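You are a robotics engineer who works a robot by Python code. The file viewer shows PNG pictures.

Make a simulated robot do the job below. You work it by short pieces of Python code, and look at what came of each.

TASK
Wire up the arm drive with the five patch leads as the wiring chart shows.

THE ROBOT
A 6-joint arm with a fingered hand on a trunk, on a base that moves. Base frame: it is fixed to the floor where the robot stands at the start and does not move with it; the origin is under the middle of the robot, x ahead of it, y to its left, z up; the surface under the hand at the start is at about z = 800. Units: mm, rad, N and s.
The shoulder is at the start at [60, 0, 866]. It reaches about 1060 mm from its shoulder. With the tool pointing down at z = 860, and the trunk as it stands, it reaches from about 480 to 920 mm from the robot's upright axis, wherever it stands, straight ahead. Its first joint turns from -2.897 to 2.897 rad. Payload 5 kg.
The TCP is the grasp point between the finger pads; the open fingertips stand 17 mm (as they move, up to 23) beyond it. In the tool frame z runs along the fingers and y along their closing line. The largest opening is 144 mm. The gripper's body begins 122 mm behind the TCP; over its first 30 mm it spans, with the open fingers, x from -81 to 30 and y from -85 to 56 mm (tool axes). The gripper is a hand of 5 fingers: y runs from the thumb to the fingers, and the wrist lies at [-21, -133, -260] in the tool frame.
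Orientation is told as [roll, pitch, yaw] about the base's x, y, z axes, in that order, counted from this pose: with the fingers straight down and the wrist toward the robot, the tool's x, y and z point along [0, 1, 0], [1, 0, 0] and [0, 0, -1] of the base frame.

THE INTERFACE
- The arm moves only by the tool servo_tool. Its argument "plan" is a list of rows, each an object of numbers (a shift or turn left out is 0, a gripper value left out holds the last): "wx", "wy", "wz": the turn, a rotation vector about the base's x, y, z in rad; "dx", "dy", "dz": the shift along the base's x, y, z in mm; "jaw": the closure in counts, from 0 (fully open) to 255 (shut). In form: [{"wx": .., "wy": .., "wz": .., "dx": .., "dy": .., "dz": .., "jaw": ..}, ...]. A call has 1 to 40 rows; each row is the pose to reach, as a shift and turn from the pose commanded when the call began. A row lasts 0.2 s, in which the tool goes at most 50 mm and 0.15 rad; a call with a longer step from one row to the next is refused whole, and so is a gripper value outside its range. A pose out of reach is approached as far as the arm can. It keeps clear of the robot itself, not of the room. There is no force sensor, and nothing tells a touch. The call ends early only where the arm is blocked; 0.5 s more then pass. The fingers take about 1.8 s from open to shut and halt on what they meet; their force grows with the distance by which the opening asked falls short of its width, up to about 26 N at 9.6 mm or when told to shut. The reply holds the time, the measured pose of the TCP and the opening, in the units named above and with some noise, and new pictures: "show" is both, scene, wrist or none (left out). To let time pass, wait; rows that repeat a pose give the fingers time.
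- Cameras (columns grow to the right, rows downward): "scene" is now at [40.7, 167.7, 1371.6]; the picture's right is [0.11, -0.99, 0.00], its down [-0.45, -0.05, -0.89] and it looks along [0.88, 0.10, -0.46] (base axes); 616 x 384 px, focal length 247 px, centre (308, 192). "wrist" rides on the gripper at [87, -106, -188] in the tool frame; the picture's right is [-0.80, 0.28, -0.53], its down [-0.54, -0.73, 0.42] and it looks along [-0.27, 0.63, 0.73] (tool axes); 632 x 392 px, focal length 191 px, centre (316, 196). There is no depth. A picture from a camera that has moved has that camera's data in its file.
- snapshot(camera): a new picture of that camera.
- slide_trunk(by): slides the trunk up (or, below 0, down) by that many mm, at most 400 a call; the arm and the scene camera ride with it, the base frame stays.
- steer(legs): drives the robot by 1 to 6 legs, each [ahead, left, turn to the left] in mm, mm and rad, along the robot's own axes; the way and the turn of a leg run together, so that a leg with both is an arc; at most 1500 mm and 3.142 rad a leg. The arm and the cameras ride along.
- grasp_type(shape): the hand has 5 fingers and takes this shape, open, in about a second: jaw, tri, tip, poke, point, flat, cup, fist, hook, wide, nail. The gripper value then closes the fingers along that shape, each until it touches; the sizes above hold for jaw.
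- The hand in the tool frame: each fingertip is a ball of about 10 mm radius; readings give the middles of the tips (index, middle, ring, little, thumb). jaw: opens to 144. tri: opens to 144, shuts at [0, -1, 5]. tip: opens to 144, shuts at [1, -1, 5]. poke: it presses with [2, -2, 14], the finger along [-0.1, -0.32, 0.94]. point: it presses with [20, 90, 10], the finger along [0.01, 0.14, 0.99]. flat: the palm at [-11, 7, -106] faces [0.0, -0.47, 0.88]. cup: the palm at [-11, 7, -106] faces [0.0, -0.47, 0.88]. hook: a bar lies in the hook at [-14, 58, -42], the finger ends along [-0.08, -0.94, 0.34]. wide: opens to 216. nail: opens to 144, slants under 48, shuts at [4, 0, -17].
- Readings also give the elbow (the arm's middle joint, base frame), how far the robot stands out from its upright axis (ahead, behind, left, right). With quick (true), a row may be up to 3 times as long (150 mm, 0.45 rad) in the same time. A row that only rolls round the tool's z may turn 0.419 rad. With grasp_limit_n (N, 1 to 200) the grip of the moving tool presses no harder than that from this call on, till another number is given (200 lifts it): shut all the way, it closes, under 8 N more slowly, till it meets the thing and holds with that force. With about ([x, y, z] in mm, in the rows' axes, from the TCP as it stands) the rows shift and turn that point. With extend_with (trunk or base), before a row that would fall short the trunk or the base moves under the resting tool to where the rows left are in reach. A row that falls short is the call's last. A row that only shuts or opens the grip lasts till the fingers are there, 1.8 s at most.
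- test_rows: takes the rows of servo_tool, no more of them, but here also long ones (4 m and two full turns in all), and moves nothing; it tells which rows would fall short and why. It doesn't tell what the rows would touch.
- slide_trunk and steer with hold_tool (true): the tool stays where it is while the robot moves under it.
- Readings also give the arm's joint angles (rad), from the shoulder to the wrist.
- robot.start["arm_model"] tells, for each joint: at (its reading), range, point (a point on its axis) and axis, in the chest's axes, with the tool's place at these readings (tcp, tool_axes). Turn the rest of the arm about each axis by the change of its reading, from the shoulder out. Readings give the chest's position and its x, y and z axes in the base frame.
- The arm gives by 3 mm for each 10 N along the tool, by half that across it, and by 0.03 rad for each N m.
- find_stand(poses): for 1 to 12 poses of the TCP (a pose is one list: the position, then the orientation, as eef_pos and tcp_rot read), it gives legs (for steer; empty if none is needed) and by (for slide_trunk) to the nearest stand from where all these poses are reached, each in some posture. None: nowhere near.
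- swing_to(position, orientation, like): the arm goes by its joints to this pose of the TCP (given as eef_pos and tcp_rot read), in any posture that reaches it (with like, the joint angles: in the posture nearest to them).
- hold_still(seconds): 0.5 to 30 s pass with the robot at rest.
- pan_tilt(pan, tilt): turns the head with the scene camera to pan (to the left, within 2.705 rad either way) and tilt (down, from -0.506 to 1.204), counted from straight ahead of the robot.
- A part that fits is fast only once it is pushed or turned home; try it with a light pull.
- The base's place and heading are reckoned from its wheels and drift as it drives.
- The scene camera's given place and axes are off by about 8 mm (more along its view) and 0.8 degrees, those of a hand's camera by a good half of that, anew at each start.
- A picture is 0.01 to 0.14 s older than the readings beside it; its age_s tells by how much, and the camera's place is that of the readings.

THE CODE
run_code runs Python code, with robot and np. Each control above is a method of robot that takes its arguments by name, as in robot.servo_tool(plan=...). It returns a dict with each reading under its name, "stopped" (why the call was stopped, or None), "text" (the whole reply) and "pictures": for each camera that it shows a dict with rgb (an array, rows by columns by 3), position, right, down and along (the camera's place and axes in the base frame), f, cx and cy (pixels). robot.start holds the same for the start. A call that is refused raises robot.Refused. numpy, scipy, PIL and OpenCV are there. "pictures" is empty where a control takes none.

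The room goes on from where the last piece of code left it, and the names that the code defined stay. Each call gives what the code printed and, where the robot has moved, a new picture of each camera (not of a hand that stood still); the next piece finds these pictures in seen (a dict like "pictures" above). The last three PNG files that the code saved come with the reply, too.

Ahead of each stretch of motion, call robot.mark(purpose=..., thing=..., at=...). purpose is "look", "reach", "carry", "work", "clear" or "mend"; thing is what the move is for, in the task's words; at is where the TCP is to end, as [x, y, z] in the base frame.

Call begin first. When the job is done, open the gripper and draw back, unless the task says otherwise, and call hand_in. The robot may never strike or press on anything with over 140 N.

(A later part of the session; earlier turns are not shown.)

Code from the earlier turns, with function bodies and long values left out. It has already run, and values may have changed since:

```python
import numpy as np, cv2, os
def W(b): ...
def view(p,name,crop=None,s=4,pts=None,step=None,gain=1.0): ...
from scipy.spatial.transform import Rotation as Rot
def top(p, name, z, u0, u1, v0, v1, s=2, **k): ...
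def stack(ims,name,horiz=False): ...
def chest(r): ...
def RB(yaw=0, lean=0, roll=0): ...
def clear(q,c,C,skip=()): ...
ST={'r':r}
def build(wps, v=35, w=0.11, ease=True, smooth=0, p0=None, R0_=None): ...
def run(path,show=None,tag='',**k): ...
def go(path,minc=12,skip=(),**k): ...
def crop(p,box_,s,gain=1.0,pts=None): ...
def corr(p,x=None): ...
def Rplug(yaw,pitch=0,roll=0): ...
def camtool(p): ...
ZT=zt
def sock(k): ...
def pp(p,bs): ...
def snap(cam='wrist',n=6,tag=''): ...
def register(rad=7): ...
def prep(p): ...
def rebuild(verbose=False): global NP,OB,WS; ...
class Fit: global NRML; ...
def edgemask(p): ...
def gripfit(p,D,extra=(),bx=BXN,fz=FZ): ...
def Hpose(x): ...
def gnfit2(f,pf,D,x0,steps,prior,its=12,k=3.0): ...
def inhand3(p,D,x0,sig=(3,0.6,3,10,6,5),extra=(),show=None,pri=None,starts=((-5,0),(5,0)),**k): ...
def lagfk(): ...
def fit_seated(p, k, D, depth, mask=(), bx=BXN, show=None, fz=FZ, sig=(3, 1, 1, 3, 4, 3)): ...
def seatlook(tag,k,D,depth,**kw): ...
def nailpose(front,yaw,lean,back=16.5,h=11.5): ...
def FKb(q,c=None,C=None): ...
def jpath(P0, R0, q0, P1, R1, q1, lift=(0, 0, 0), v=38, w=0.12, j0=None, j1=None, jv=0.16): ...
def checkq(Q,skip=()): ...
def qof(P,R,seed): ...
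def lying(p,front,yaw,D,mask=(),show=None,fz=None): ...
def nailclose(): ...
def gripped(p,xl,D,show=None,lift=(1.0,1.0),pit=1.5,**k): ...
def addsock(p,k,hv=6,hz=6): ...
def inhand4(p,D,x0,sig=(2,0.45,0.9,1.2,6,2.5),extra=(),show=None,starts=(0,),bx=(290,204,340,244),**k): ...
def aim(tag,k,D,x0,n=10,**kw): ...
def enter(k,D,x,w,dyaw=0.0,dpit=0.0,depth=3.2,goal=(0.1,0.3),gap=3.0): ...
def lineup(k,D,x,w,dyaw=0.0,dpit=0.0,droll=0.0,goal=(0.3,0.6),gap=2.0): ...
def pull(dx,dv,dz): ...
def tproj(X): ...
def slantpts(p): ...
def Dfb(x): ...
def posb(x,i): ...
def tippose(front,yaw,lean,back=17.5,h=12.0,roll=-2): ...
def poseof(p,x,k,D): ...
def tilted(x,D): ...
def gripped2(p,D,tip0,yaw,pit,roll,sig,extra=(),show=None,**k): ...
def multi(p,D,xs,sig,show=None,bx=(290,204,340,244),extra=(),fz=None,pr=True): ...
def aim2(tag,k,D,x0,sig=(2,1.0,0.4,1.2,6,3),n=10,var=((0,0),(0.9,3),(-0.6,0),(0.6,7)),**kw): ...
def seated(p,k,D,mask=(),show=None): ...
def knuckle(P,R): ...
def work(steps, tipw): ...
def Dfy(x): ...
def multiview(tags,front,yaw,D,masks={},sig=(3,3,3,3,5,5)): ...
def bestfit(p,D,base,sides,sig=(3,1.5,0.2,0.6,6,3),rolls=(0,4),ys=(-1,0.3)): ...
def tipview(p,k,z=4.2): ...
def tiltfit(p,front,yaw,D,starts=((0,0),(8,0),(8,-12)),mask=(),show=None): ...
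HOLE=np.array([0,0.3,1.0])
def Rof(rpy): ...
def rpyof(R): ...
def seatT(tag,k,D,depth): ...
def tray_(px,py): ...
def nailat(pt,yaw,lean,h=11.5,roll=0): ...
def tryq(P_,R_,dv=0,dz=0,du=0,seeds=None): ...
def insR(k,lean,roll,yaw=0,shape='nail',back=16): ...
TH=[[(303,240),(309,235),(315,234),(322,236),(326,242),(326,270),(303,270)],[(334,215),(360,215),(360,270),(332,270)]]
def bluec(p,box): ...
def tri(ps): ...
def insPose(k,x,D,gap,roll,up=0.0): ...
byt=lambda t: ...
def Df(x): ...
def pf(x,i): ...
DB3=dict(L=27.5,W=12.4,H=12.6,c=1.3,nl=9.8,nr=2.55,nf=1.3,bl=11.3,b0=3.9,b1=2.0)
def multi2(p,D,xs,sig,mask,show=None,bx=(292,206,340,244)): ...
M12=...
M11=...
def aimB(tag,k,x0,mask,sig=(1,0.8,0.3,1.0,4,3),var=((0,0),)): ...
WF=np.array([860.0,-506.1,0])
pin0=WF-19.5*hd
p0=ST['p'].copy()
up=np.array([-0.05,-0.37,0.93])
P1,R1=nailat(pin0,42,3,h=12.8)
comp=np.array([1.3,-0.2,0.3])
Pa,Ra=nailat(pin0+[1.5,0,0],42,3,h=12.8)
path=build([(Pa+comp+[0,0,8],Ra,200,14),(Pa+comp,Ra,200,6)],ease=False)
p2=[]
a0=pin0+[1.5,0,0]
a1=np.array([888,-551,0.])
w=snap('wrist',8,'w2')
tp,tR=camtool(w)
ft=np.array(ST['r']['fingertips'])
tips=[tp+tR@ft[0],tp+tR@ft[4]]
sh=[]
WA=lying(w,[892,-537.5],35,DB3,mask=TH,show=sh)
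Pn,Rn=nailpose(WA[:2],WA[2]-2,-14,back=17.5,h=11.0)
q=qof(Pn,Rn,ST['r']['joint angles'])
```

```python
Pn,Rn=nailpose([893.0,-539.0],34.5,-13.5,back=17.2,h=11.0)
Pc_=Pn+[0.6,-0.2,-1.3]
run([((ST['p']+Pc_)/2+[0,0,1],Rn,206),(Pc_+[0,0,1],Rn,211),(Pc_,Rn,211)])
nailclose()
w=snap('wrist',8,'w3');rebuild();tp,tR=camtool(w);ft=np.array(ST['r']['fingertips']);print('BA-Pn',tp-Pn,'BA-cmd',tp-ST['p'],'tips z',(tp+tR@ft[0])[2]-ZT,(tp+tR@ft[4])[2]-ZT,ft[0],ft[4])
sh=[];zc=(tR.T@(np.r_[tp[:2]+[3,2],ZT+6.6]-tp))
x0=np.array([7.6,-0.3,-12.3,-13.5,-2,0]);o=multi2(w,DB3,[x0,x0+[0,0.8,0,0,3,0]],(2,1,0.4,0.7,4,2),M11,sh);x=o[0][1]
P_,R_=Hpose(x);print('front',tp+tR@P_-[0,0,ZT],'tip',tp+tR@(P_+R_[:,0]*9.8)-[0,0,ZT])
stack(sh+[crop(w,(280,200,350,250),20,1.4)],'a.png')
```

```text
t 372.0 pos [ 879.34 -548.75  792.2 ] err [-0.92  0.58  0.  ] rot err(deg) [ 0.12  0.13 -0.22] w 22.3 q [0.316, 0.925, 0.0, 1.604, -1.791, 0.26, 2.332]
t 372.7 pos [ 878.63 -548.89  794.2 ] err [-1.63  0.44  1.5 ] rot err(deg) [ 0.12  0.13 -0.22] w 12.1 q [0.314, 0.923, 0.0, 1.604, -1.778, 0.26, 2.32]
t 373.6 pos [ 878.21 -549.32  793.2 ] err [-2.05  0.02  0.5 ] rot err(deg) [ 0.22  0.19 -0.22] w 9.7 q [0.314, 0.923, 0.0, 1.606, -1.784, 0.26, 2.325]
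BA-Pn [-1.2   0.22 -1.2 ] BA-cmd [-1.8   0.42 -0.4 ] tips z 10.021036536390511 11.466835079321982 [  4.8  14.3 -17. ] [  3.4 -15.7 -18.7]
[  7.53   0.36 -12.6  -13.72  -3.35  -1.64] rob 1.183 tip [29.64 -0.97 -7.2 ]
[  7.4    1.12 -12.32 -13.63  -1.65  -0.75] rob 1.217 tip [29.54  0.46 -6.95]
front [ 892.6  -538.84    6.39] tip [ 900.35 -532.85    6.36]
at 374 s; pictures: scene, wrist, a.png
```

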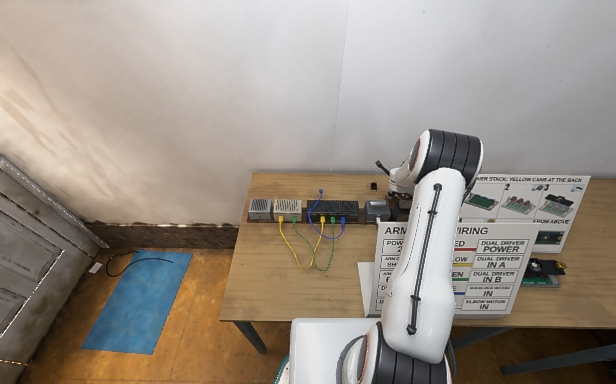

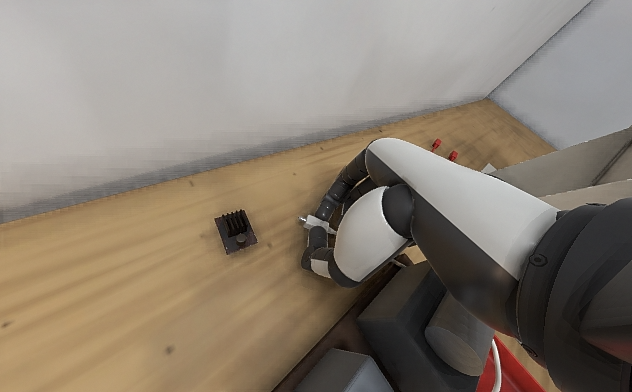

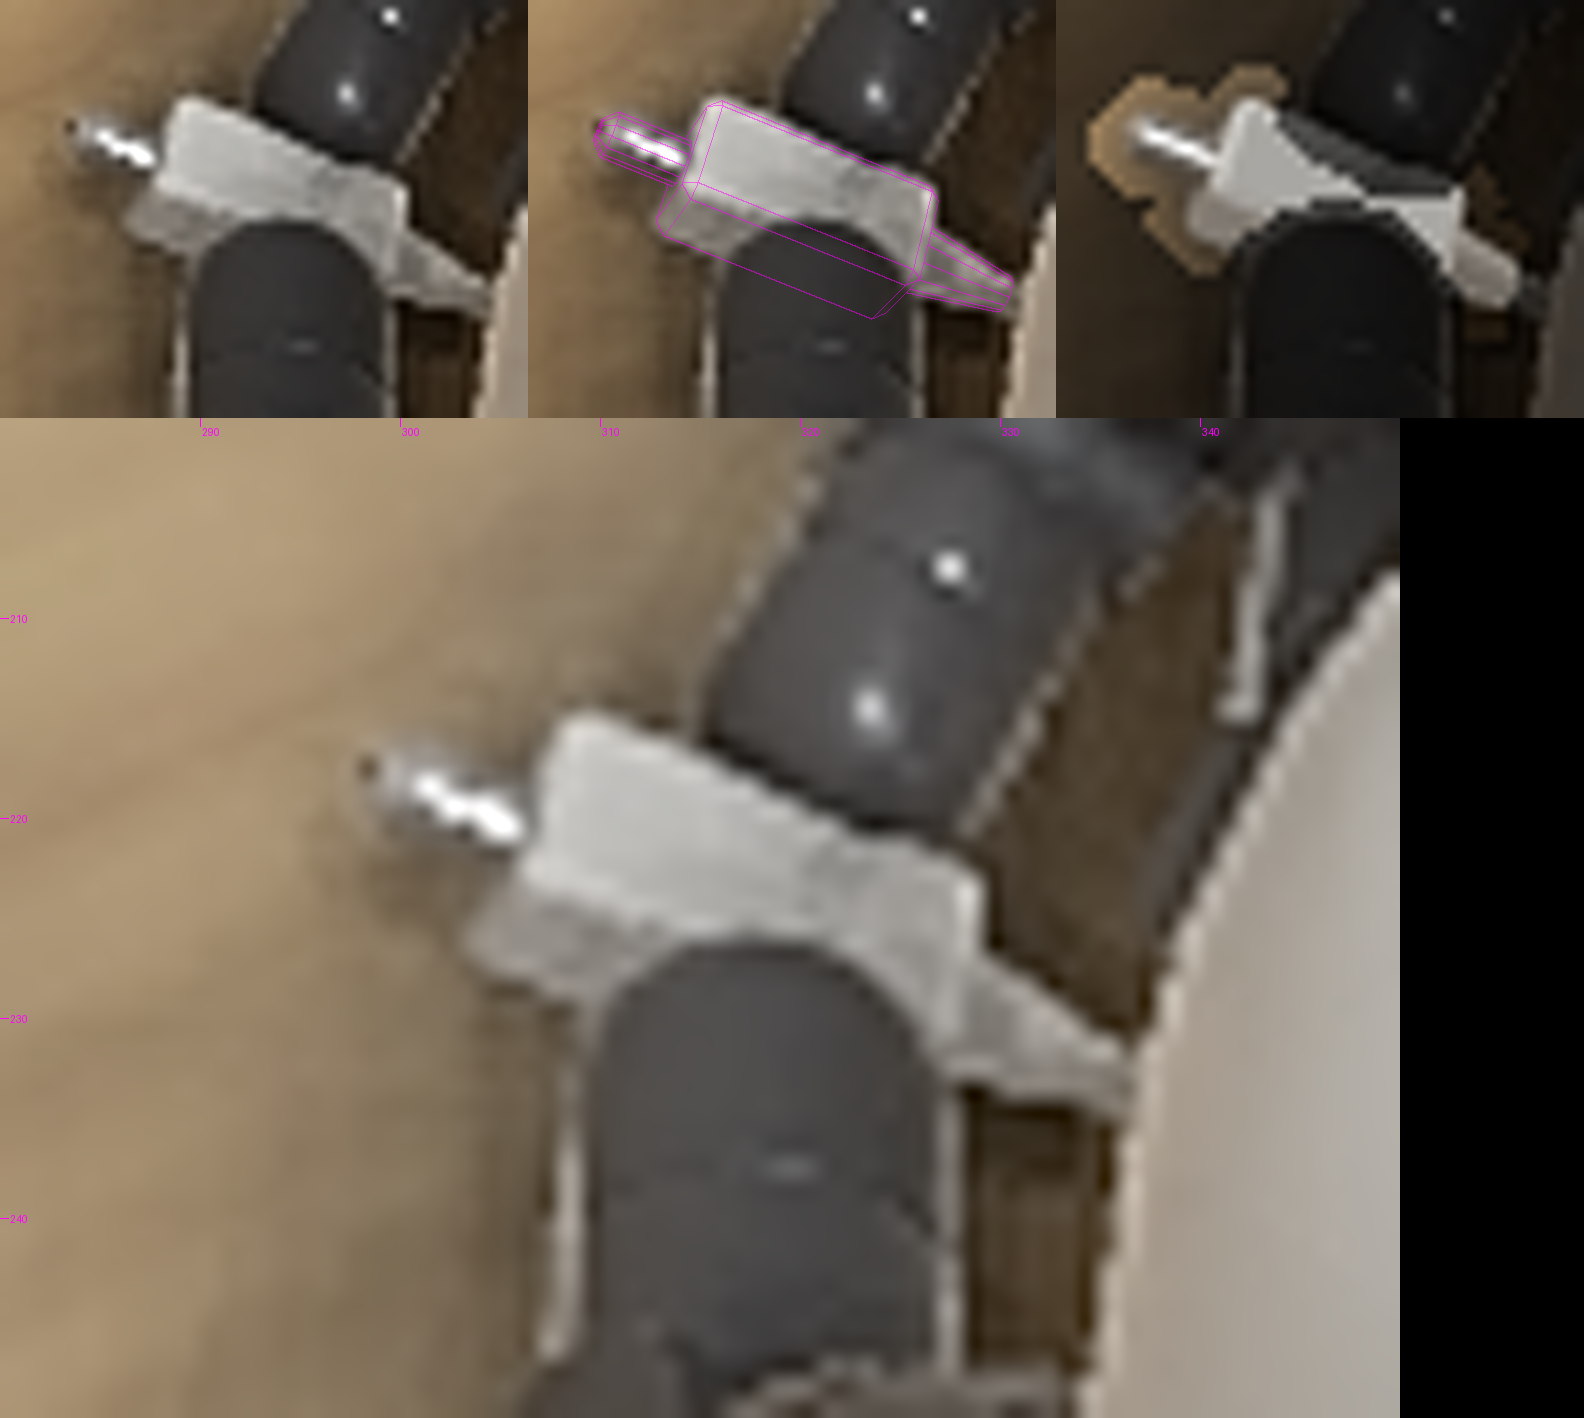

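```python
robot.mark(purpose='carry',thing='white lead plug to DUAL DRIVER OUT B',at=W(sock('OUTB')+[-30,0,-15]).tolist())
p=ST['p'].copy();Rn=ST['R']
pathA=build([(p+[-1,-1,16],Rn,255,8),(np.array([868,-565,850.]),RB(34,-10,0),255,20),(np.array([822,-592,935.]),RB(32,-6,0),255,28),(np.array([752,-595,1025.]),RB(26,-6,0),255,30),(np.array([692,-555,1075.]),RB(14,-10,0),255,30)],smooth=1)
go(pathA,minc=8)
w=snap('wrist',8,'w4');rebuild();view(w,'a.png',(150,100,500,392),5)
```

```text
rows 17 maxdq 0.18 qend [ 0.32  0.07  0.    2.09 -1.01  0.75  1.47] bad [] {'motS': (16, 'hand', 0), 'motc': (22, 'flange', 0), 'motE': (35, 'hand', 0), 'heat': (41, 'hand', 0), 'chart2': (23, 'hand', 10)}
t 377.6 pos [ 689.91 -555.17 1074.8 ] err [-2.09 -0.17 -0.2 ] rot err(deg) [ 0.22 -0.15  0.34] w 7.1 q [0.321, 0.066, 0.0, 2.096, -1.005, 0.74, 1.463]
at 378 s; pictures: scene, wrist, a.png
```

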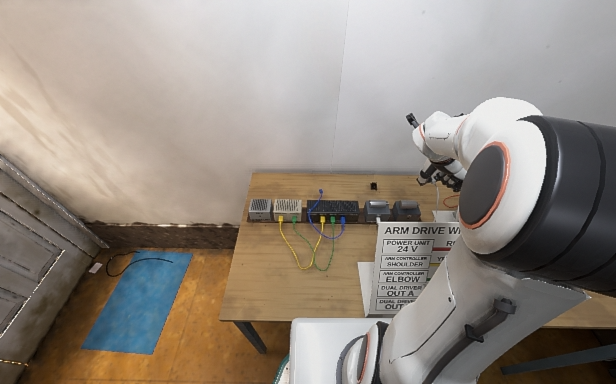

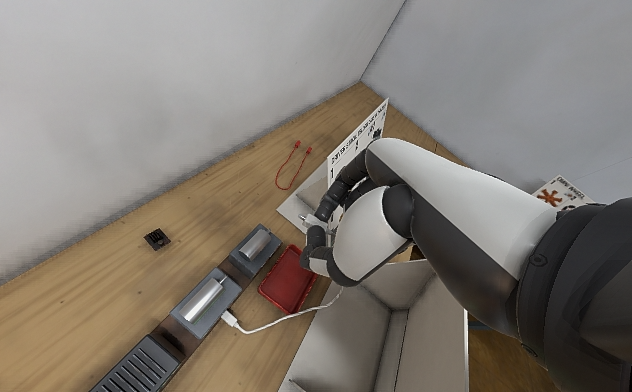

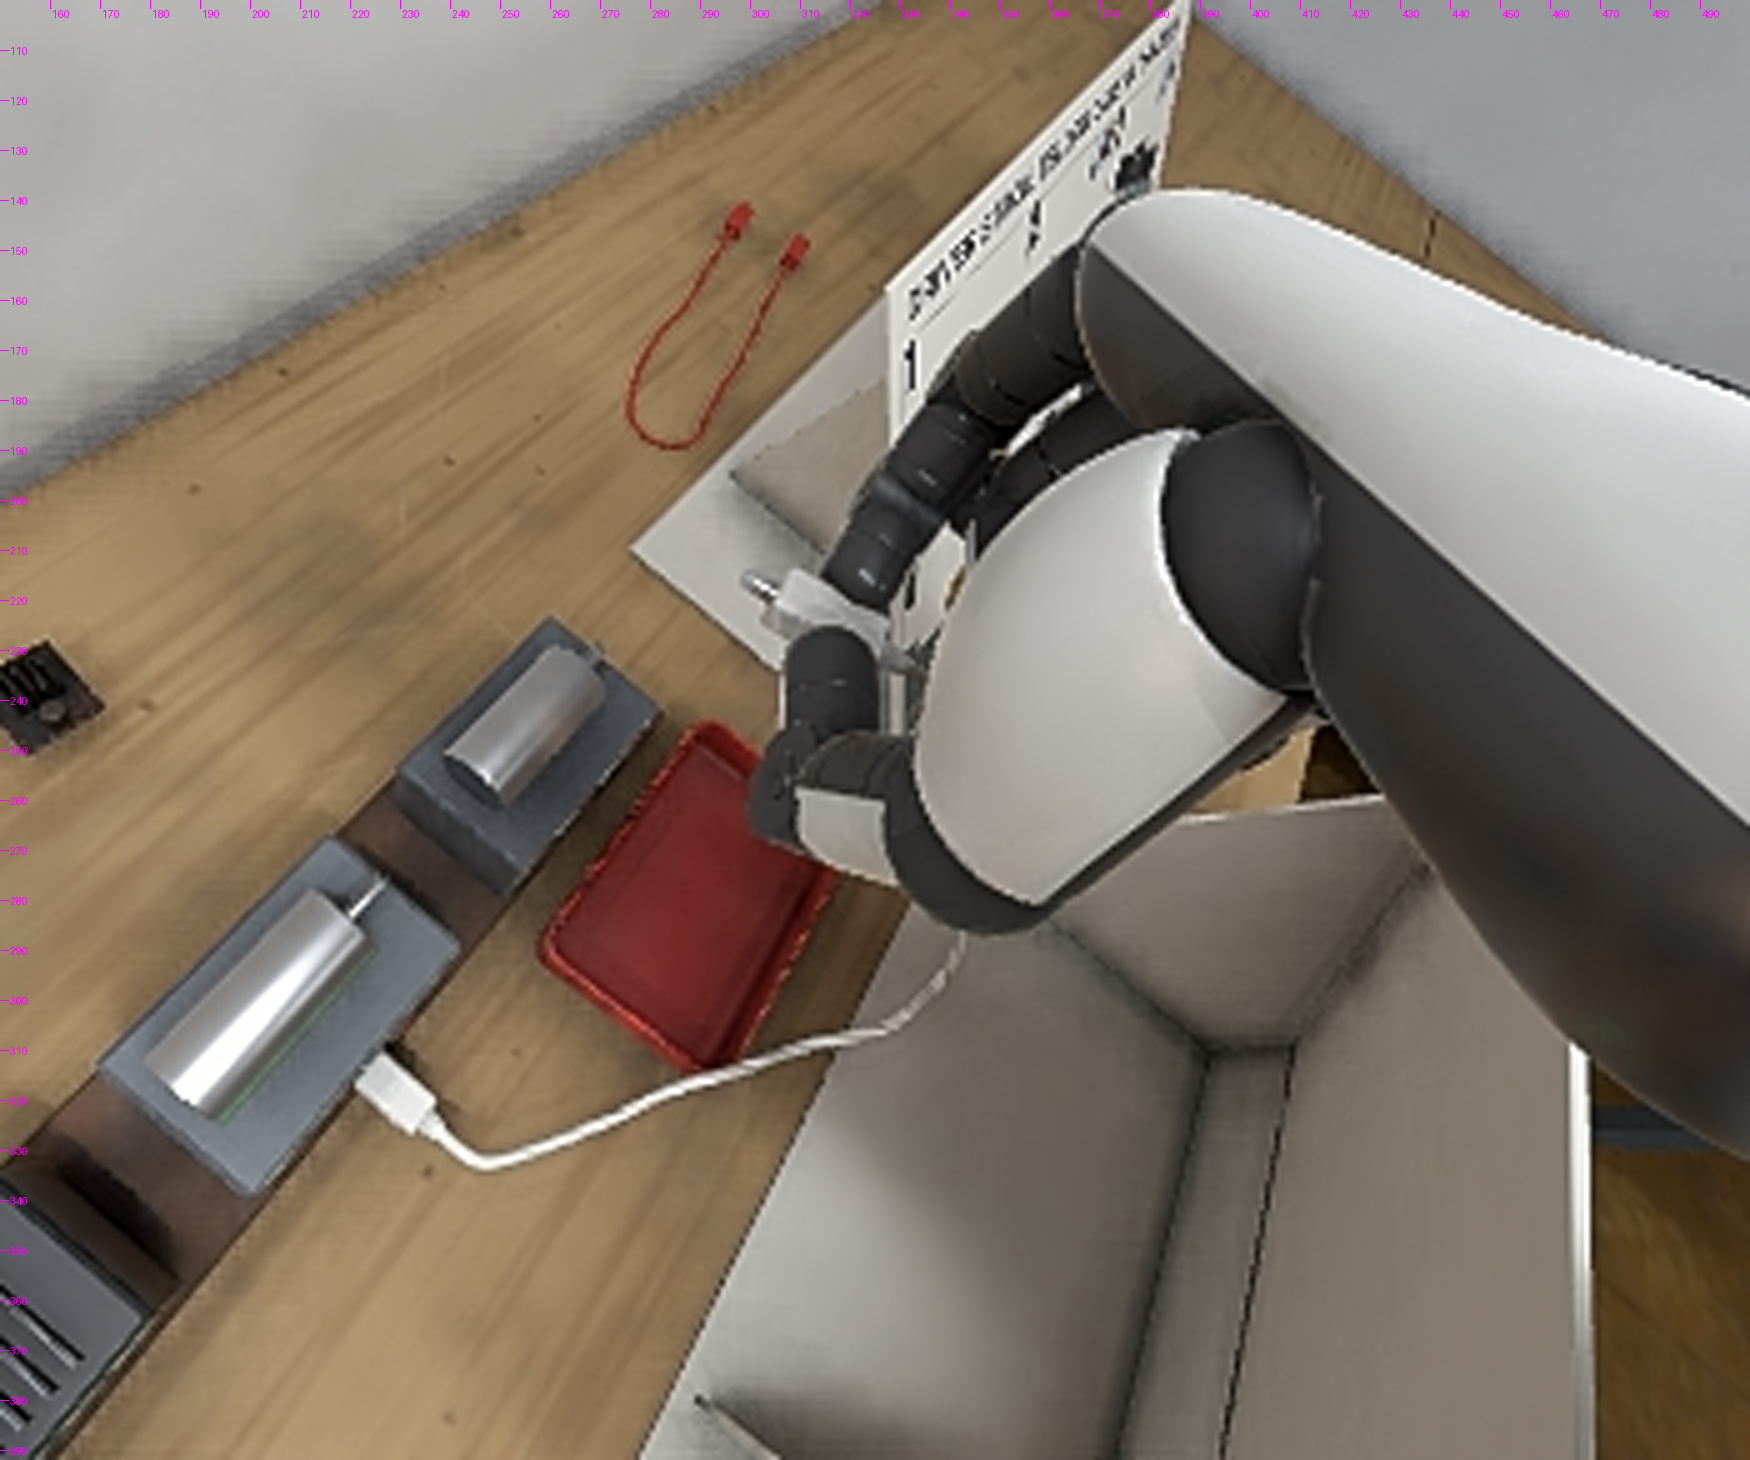

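```python
x=np.array([8.6,0.0,-12.5,-13.7,0.0,0.0])
Pt,Rt=insPose('OUTB',x,DB3,12,22);Pt=Pt+[2.0,-0.3,0.6]
pathB=build([(np.array([668,-440,1075.]),RB(2,-13,12),255,32),(np.array([664,-345,985.]),Rt,255,32),(np.array([664,-336,885.]),Rt,255,28),(Pt+[-7,0,8],Rt,255,20),(Pt,Rt,255,7)],smooth=1)
go(pathB)
MW=[[(313.2,216.3),(316,218.6),(321,221.4),(326,222),(329,220),(338,205),(318,195)],[(305.5,250),(306.5,232),(308.7,228.3),(312.5,225.7),(317,225),(322.5,226.3),(326.3,231.5),(327.5,238),(328.5,250)],M12[2]]
w,x=aimB('w5','OUTB',x,MW,sig=(1.5,0.8,0.3,1.5,4,4),var=((0,0),(-0.7,5)))
```

```text
rows 17 maxdq 0.10 qend [-0.01  0.49  0.    2.22 -0.98  0.42  2.42] bad [] {'chart': (35, 'wrist', 13), 'motc': (51, 'hand', 16), 'motE': (30, 'hand', 16), 'dev': (29, 'hand', 16)}
t 381.5 pos [ 676.35 -334.84  830.5 ] err [-3.36  1.53  0.4 ] rot err(deg) [ 0.    0.16 -0.01] w 6.5 q [-0.012, 0.489, 0.0, 2.225, -0.977, 0.419, 2.421]
rot [0.   0.15 0.03] w 6.5 [3.1, 14.2, -15.5] [3.3, -15.2, -17.6]
[  8.72  -0.3  -12.5  -11.92  -0.04  -0.45] rob 0.748 tip [31.03 -0.31 -7.8 ]
[  8.74  -0.33 -12.59 -11.96   0.06   2.77] rob 0.754 tip [31.04 -0.31 -7.87]
tip-sock [-12.     2.04   2.56] yaw -1.0 up 1.5 roll 21.5 TCP-sock [-40.31   7.51 -11.32] lag [-2.15  1.94  0.21]
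at 382 s; pictures: scene, wrist, a.png
```

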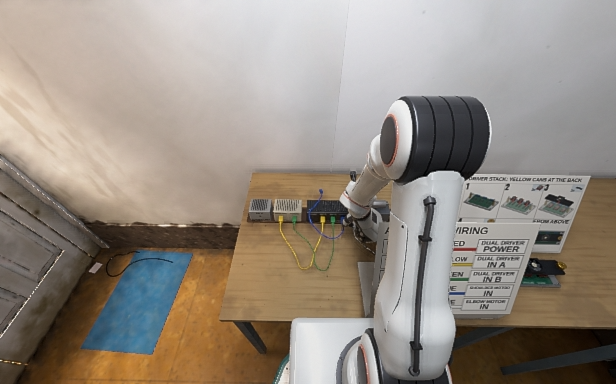

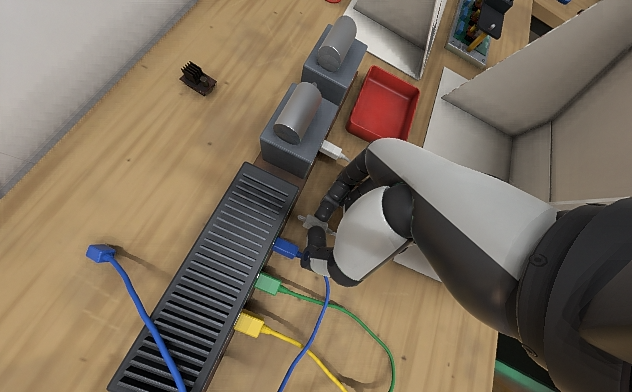

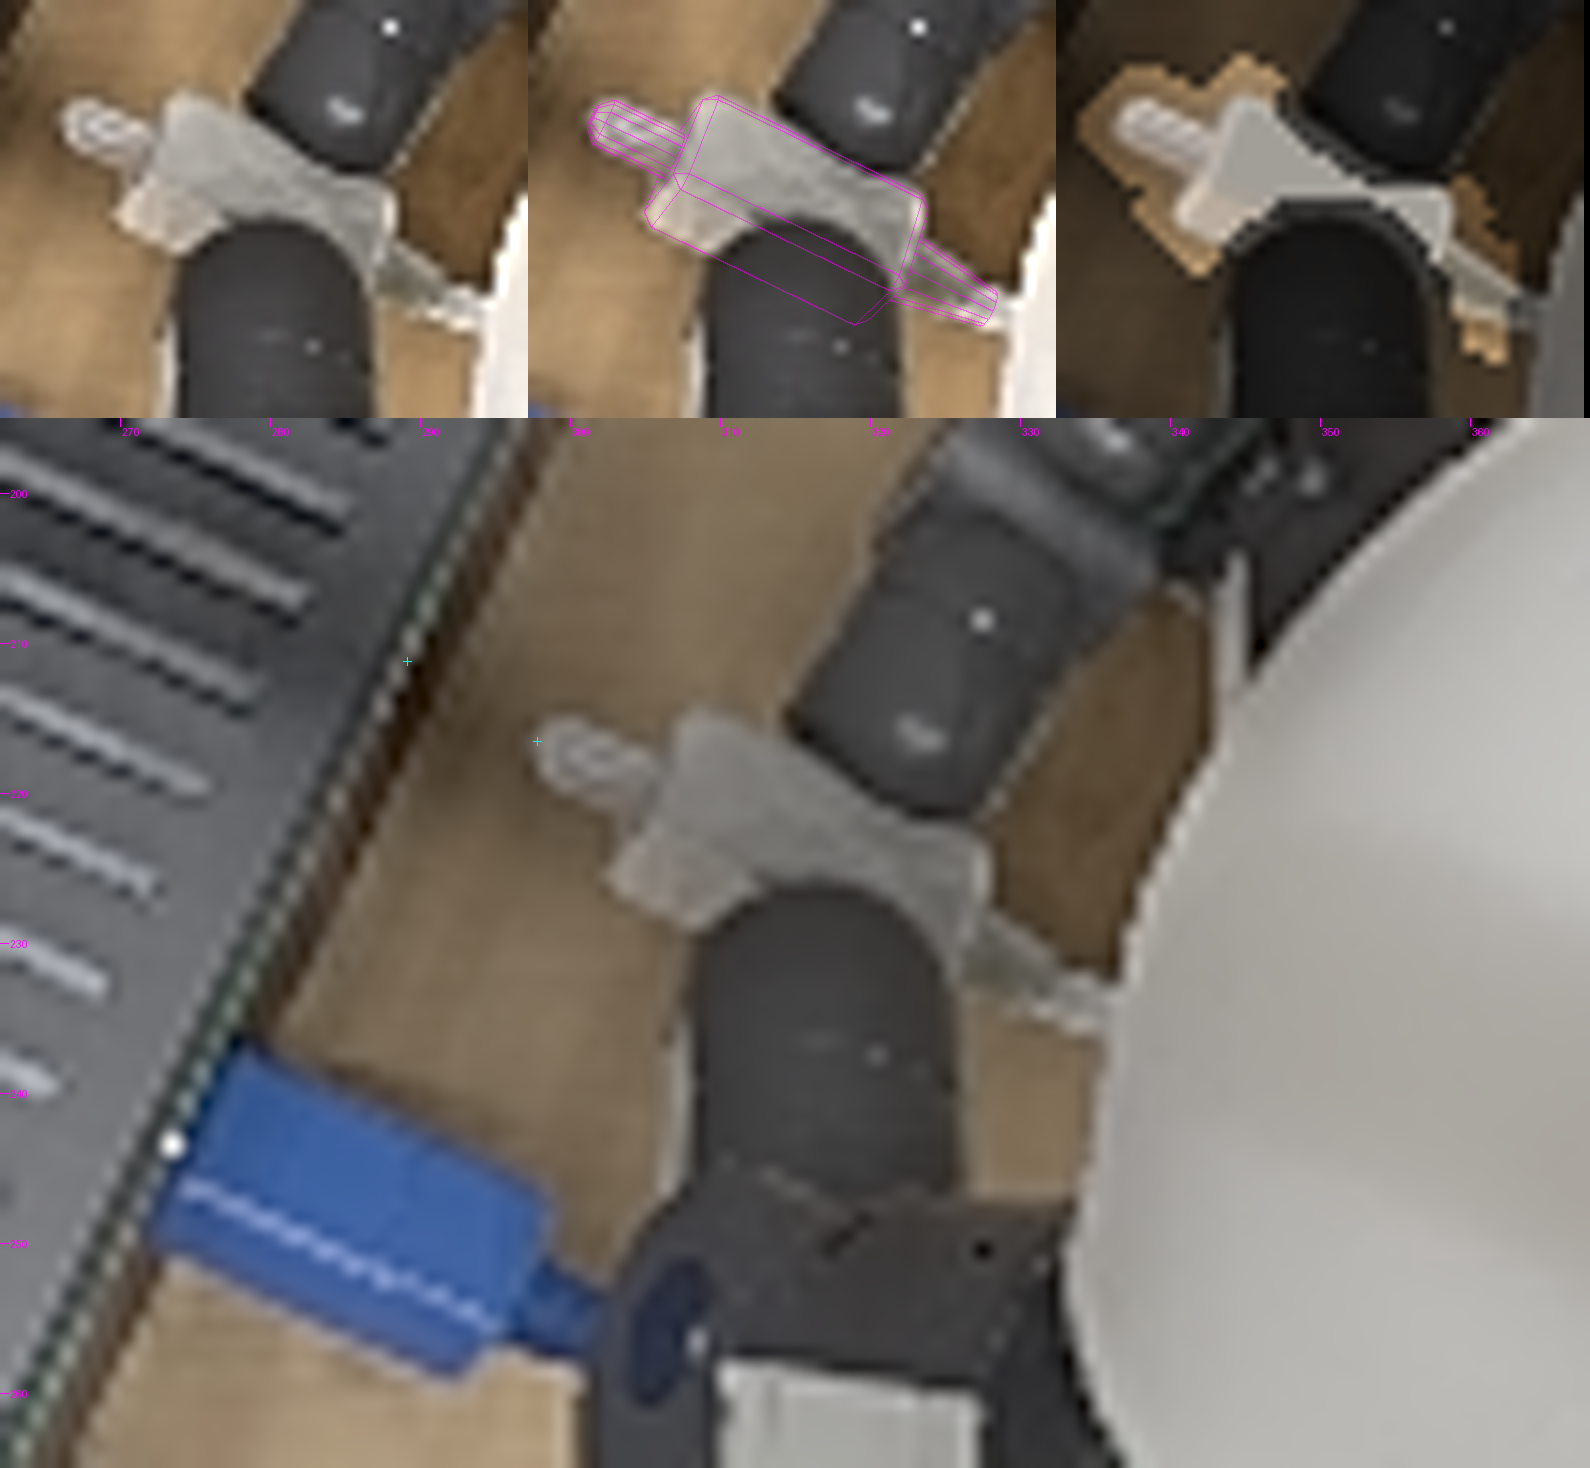

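```python
def seatedB(p,k,roll=0,mask=()):
    q=corr(p);c=np.array(pp(p,[sock(k)+[a,b,d] for a in(0,-36) for b in(-8,8) for d in(-8,8)]));bx=(max(int(c[:,0].min())-3,0),max(int(c[:,1].min())-3,0),min(int(c[:,0].max())+4,632),min(int(c[:,1].max())+4,392))
    Ds=dict(DB3);Ds['nl']=2.0;Ds['nf']=0.3;f=Fit(p['rgb'],bx,list(mask)+edgemask(p),1.0,8,(0.35,0.2))
    pf=lambda x:(q['Rb'],q['Pb'],Rplug(x[4],x[3],x[5]),sock(k)+x[:3]);x0=np.array([0,0.3,1.0,0,0,roll],float)
    x,Cv,_=gnfit2(f,pf,Ds,x0,[.25,.25,.25,1,1,2],(x0,[2,1,0.4,2,5,8]),its=10);print(p['tag'],k,'front-sock',x[:3],'down,yaw,roll',x[3:],'rob %.2f'%f.rob);return x
seatedB(w,'OUTA',24,mask=[[(300,245),(320,245),(320,275),(300,275)]]);seatedB(w,'mE',0,mask=[[(345,140),(380,140),(380,175),(345,175)]])
robot.mark(purpose='work',thing='white lead plug into DUAL DRIVER OUT B',at=W(ST['p']+[22,-1.7,-1.2]).tolist())
lineup('OUTB',DB3,x,w,dyaw=0.6,dpit=-0.3,goal=(0.1,1.2),gap=2.5)
w,x=aimB('w6','OUTB',x,MW,sig=(1.5,0.8,0.3,1.0,4,4))
```

```text
w5 OUTA front-sock [-0.38  0.55  0.95] down,yaw,roll [-1.5  -0.79 24.79] rob 1.28
w5 mE front-sock [-0.4   1.06  1.2 ] down,yaw,roll [ 0.69 -1.98  3.71] rob 0.93
t 383.0 pos [ 686.53 -338.09  828.4 ] err [-2.55  0.5  -0.49] rot err(deg) [ 0.   -0.03 -0.05] w 6.5 q [-0.002, 0.508, 0.0, 2.194, -0.956, 0.422, 2.379]
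rot [-0.03 -0.05 -0.02] w 6.5 [3.1, 14.2, -15.5] [3.6, -15.5, -17.2]
[  8.79  -0.38 -12.54 -11.8   -0.54   1.45] rob 0.929 tip [31.11 -0.59 -7.88]
tip-sock [-1.96 -0.63  0.83] yaw -0.0 up 1.7 roll 23.4 TCP-sock [-30.4    4.34 -13.2 ] lag [-1.61  0.99 -0.48]
at 383 s; pictures: scene, wrist, a.png
```

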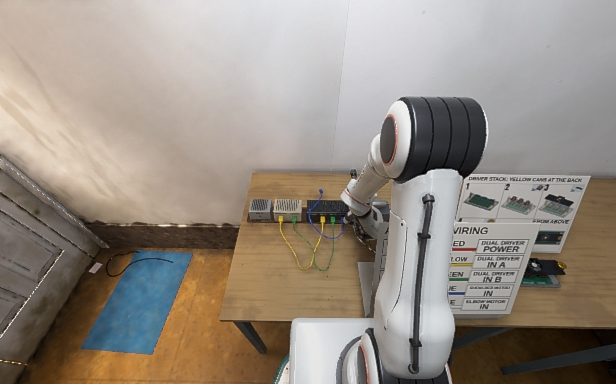

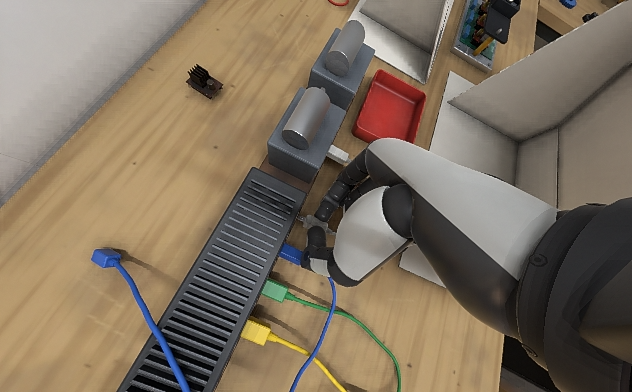

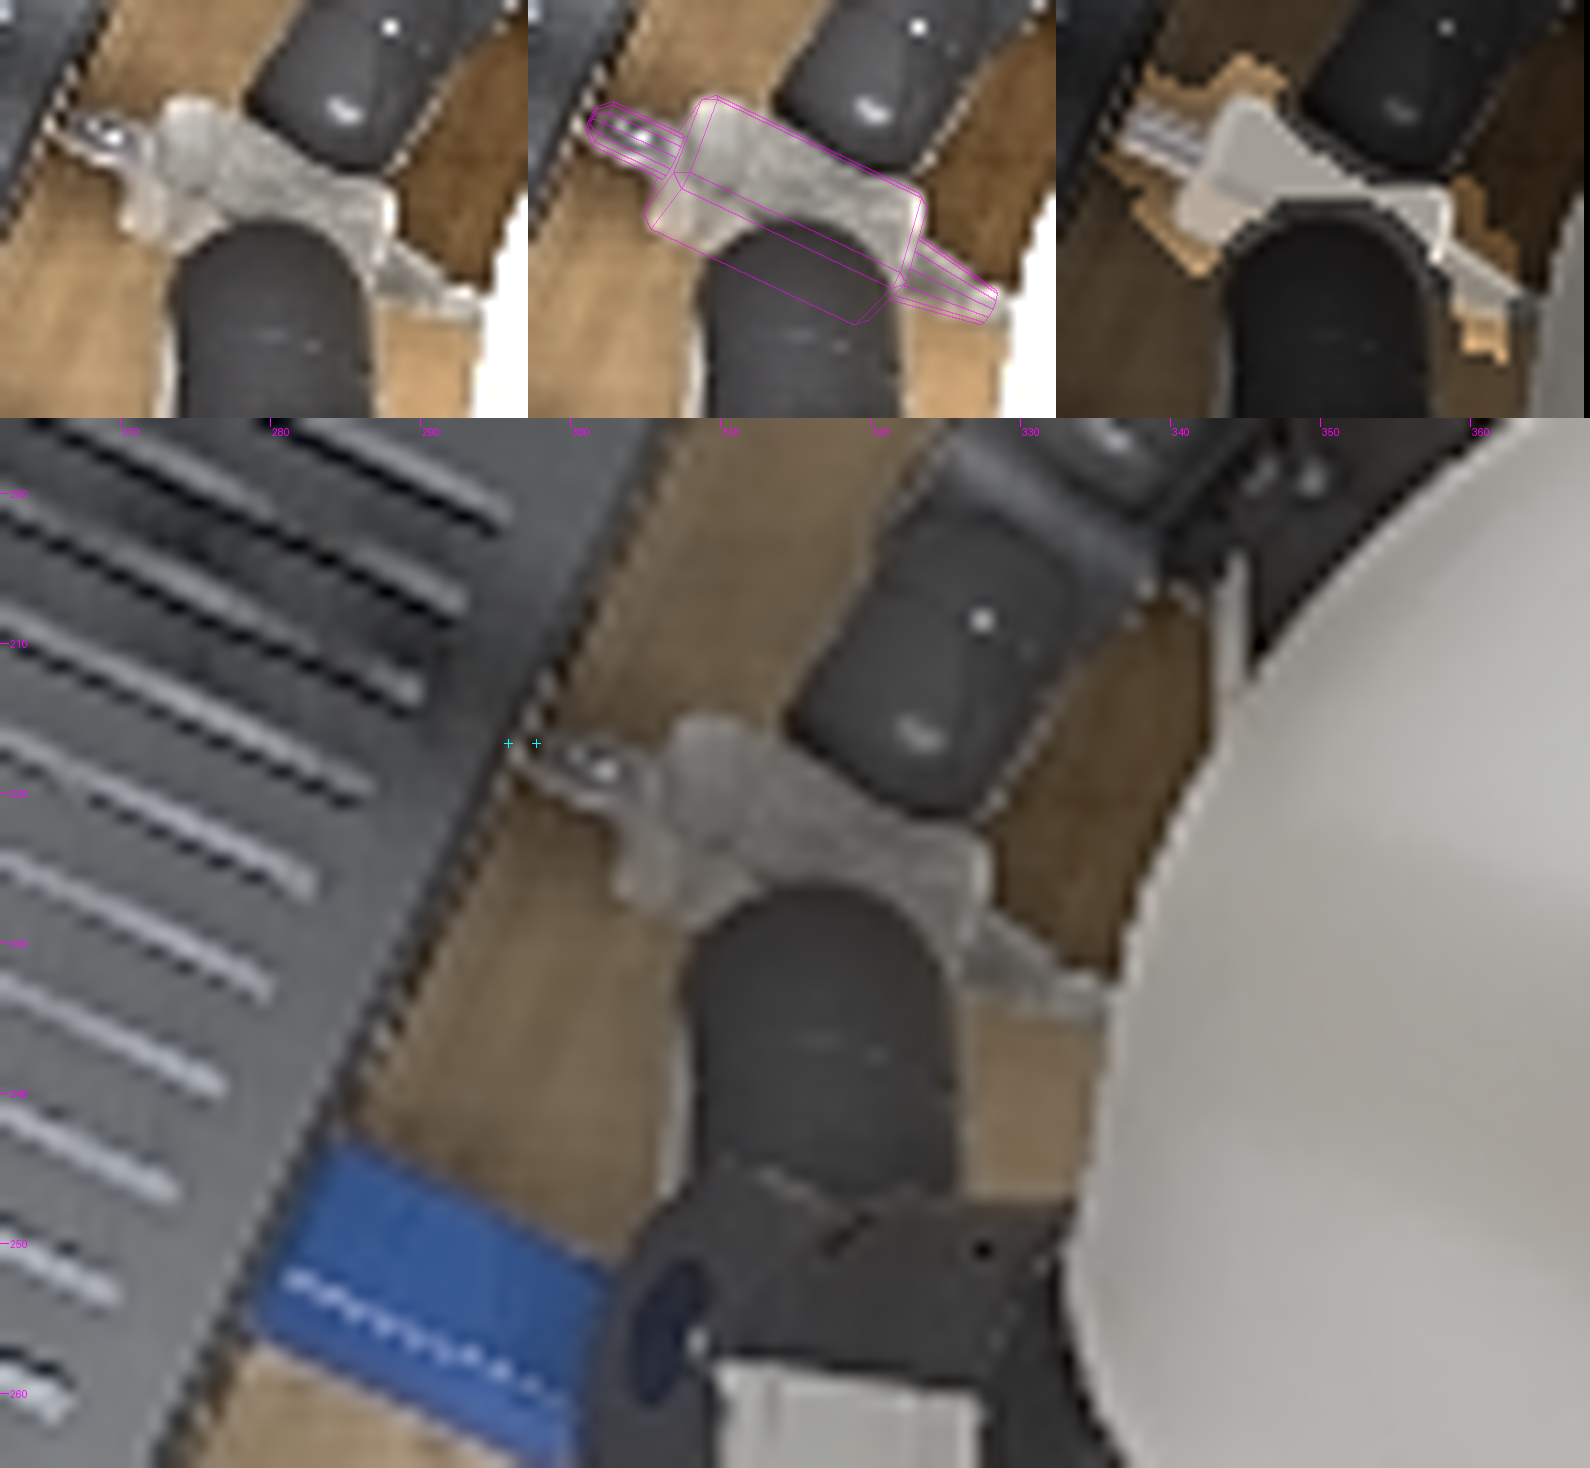

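```python
work([(0.5,1.2,0.7,0,0,0),(1.5,1.3,0.7,0,0,0),(2.7,1.3,0.7,0,0,0),(3.9,1.3,0.7,0,0,0),(5.1,1.3,0.7,0,0,0),(6.3,1.3,0.7,0,0,0)],sock('OUTB')+HOLE)
w,x=aimB('w7','OUTB',x,MW,sig=(1.5,0.8,0.3,1.5,4,4))
```

```text
t 384.8 pos [ 691.13 -337.03  829.3 ] err [-4.25  0.26 -0.29] rot err(deg) [ 0.12 -0.14 -0.2 ] w 7.1 q [-0.005, 0.515, 0.0, 2.176, -0.939, 0.431, 2.358]
rot [-0.02 -0.11 -0.09] w 7.1 [5.1, 15.4, -16.6] [3.9, -15.1, -18.1]
[  7.92  -0.14 -12.64 -12.17  -2.81   1.43] rob 1.026 tip [30.18 -1.26 -7.84]
tip-sock [2.72 0.94 2.24] yaw 2.2 up 2.3 roll 23.3 TCP-sock [-24.8    5.23 -11.83] lag [-2.32  0.57  0.19]
at 385 s; pictures: scene, wrist, a.png
```

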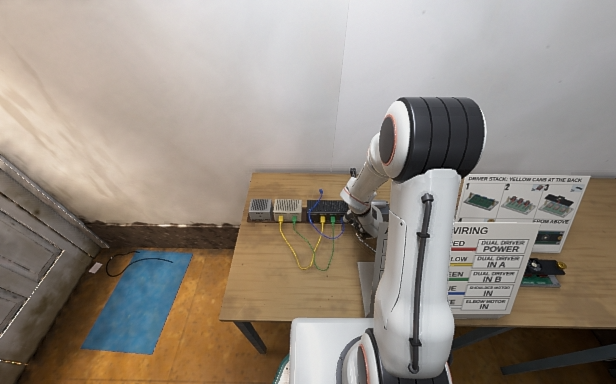

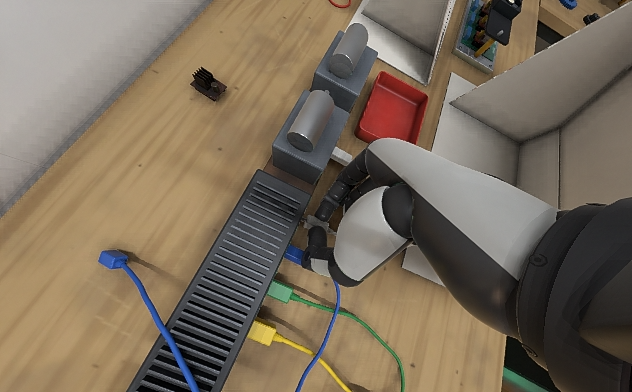

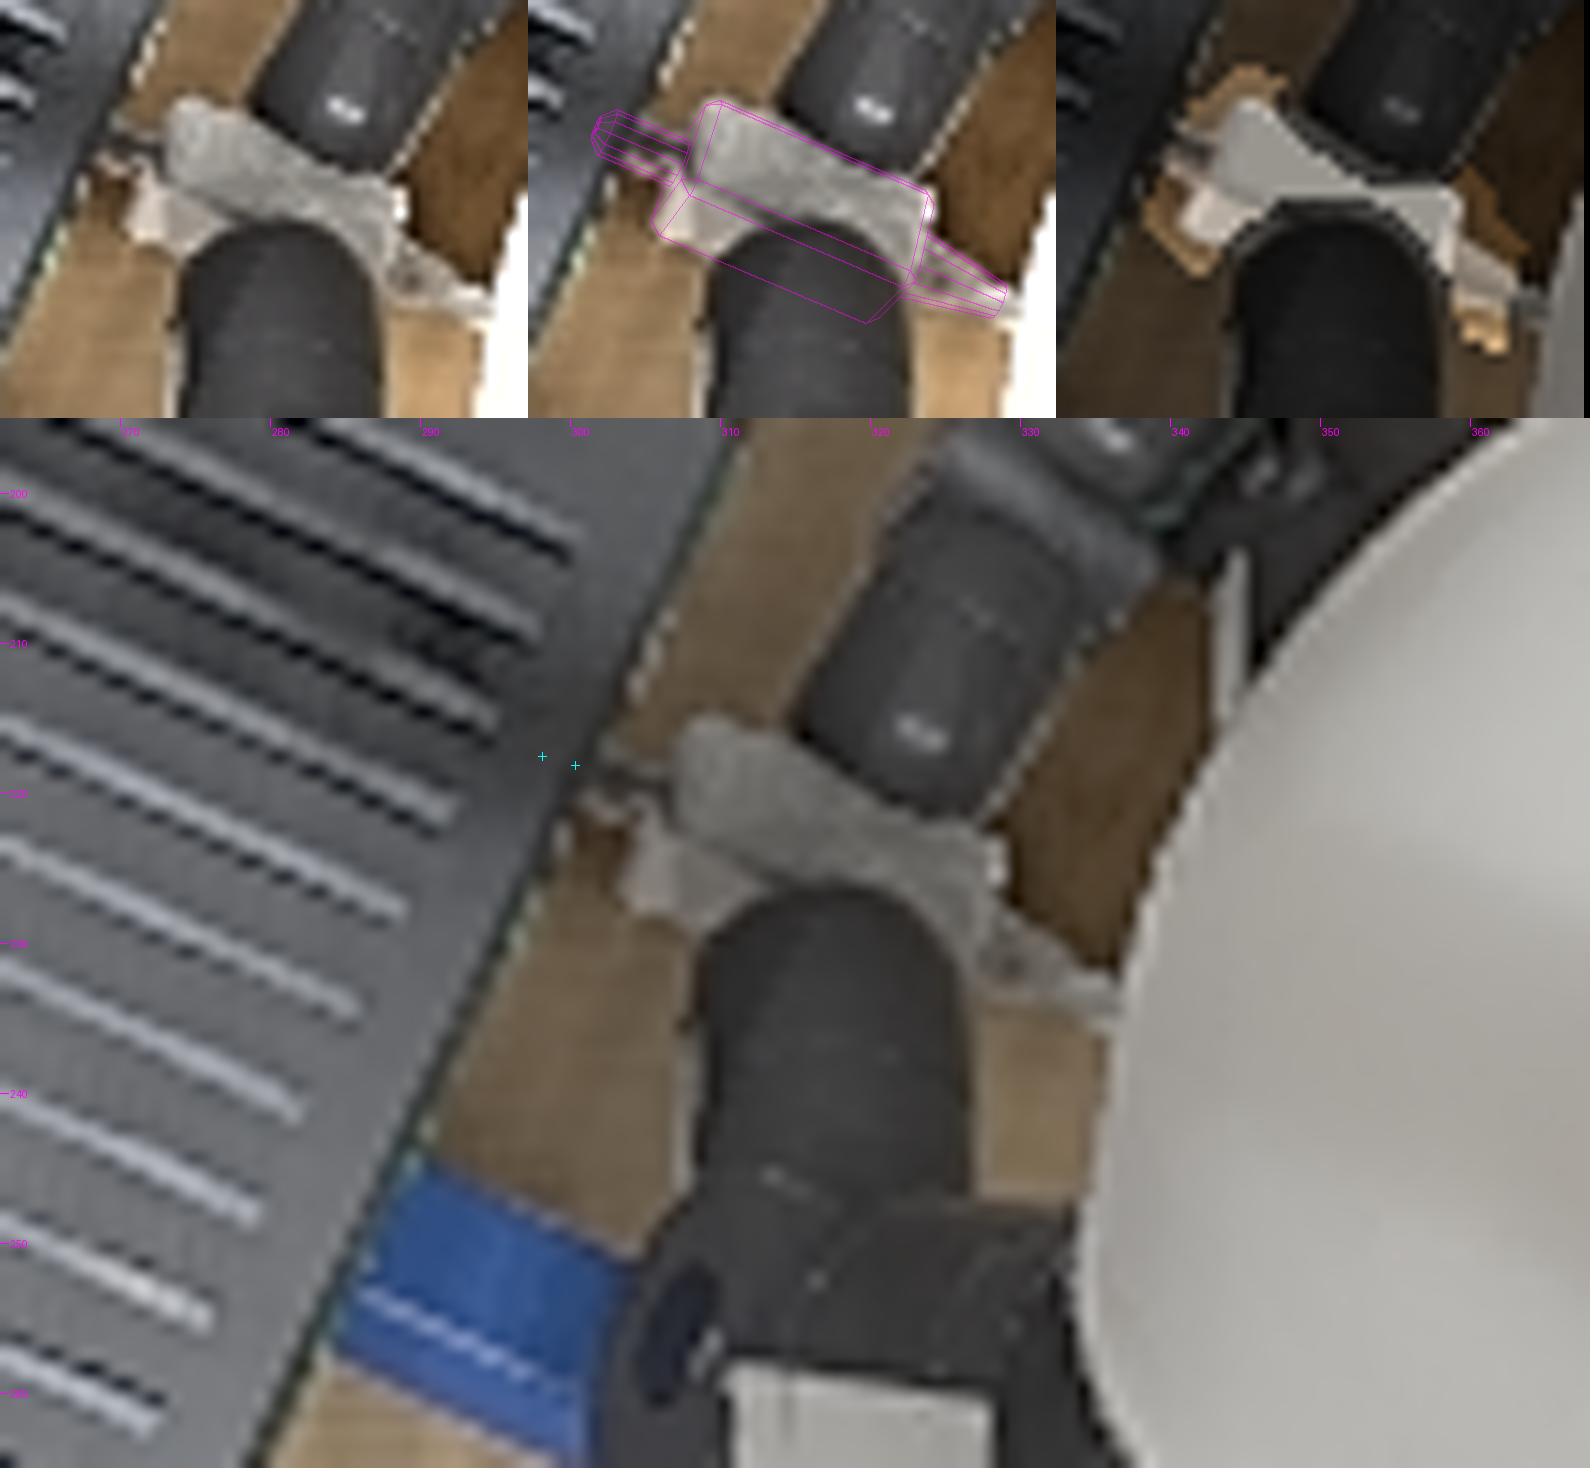

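```python
p0=ST['p'].copy()
run([(p0+d,ST['R'],255) for d in np.array([[1.3,0.1,-0.1],[2.6,0.3,-0.2],[3.9,0.5,-0.3],[5.2,0.6,-0.3],[6.5,0.7,-0.3]])])
w,x=aimB('w8','OUTB',x,MW,sig=(1.5,0.8,0.3,2,4,4))
```

```text
t 386.3 pos [ 695.93 -337.74  830.7 ] err [-5.95 -1.15  1.41] rot err(deg) [ 0.17 -0.19 -0.4 ] w 7.0 q [-0.005, 0.52, 0.0, 2.164, -0.927, 0.436, 2.347]
rot [ 0.02 -0.16 -0.33] w 7.0 [7.1, 13.5, -15.7] [2.3, -13.8, -18.6]
[  6.36   0.8  -12.76 -13.    -2.82   2.51] rob 1.035 tip [28.55 -0.33 -7.64]
tip-sock [4.89 0.59 1.9 ] yaw 2.3 up 1.6 roll 24.5 TCP-sock [-21.07   5.65 -11.31] lag [-5.08  0.29  0.99]
at 386 s; pictures: scene, wrist, a.png
```

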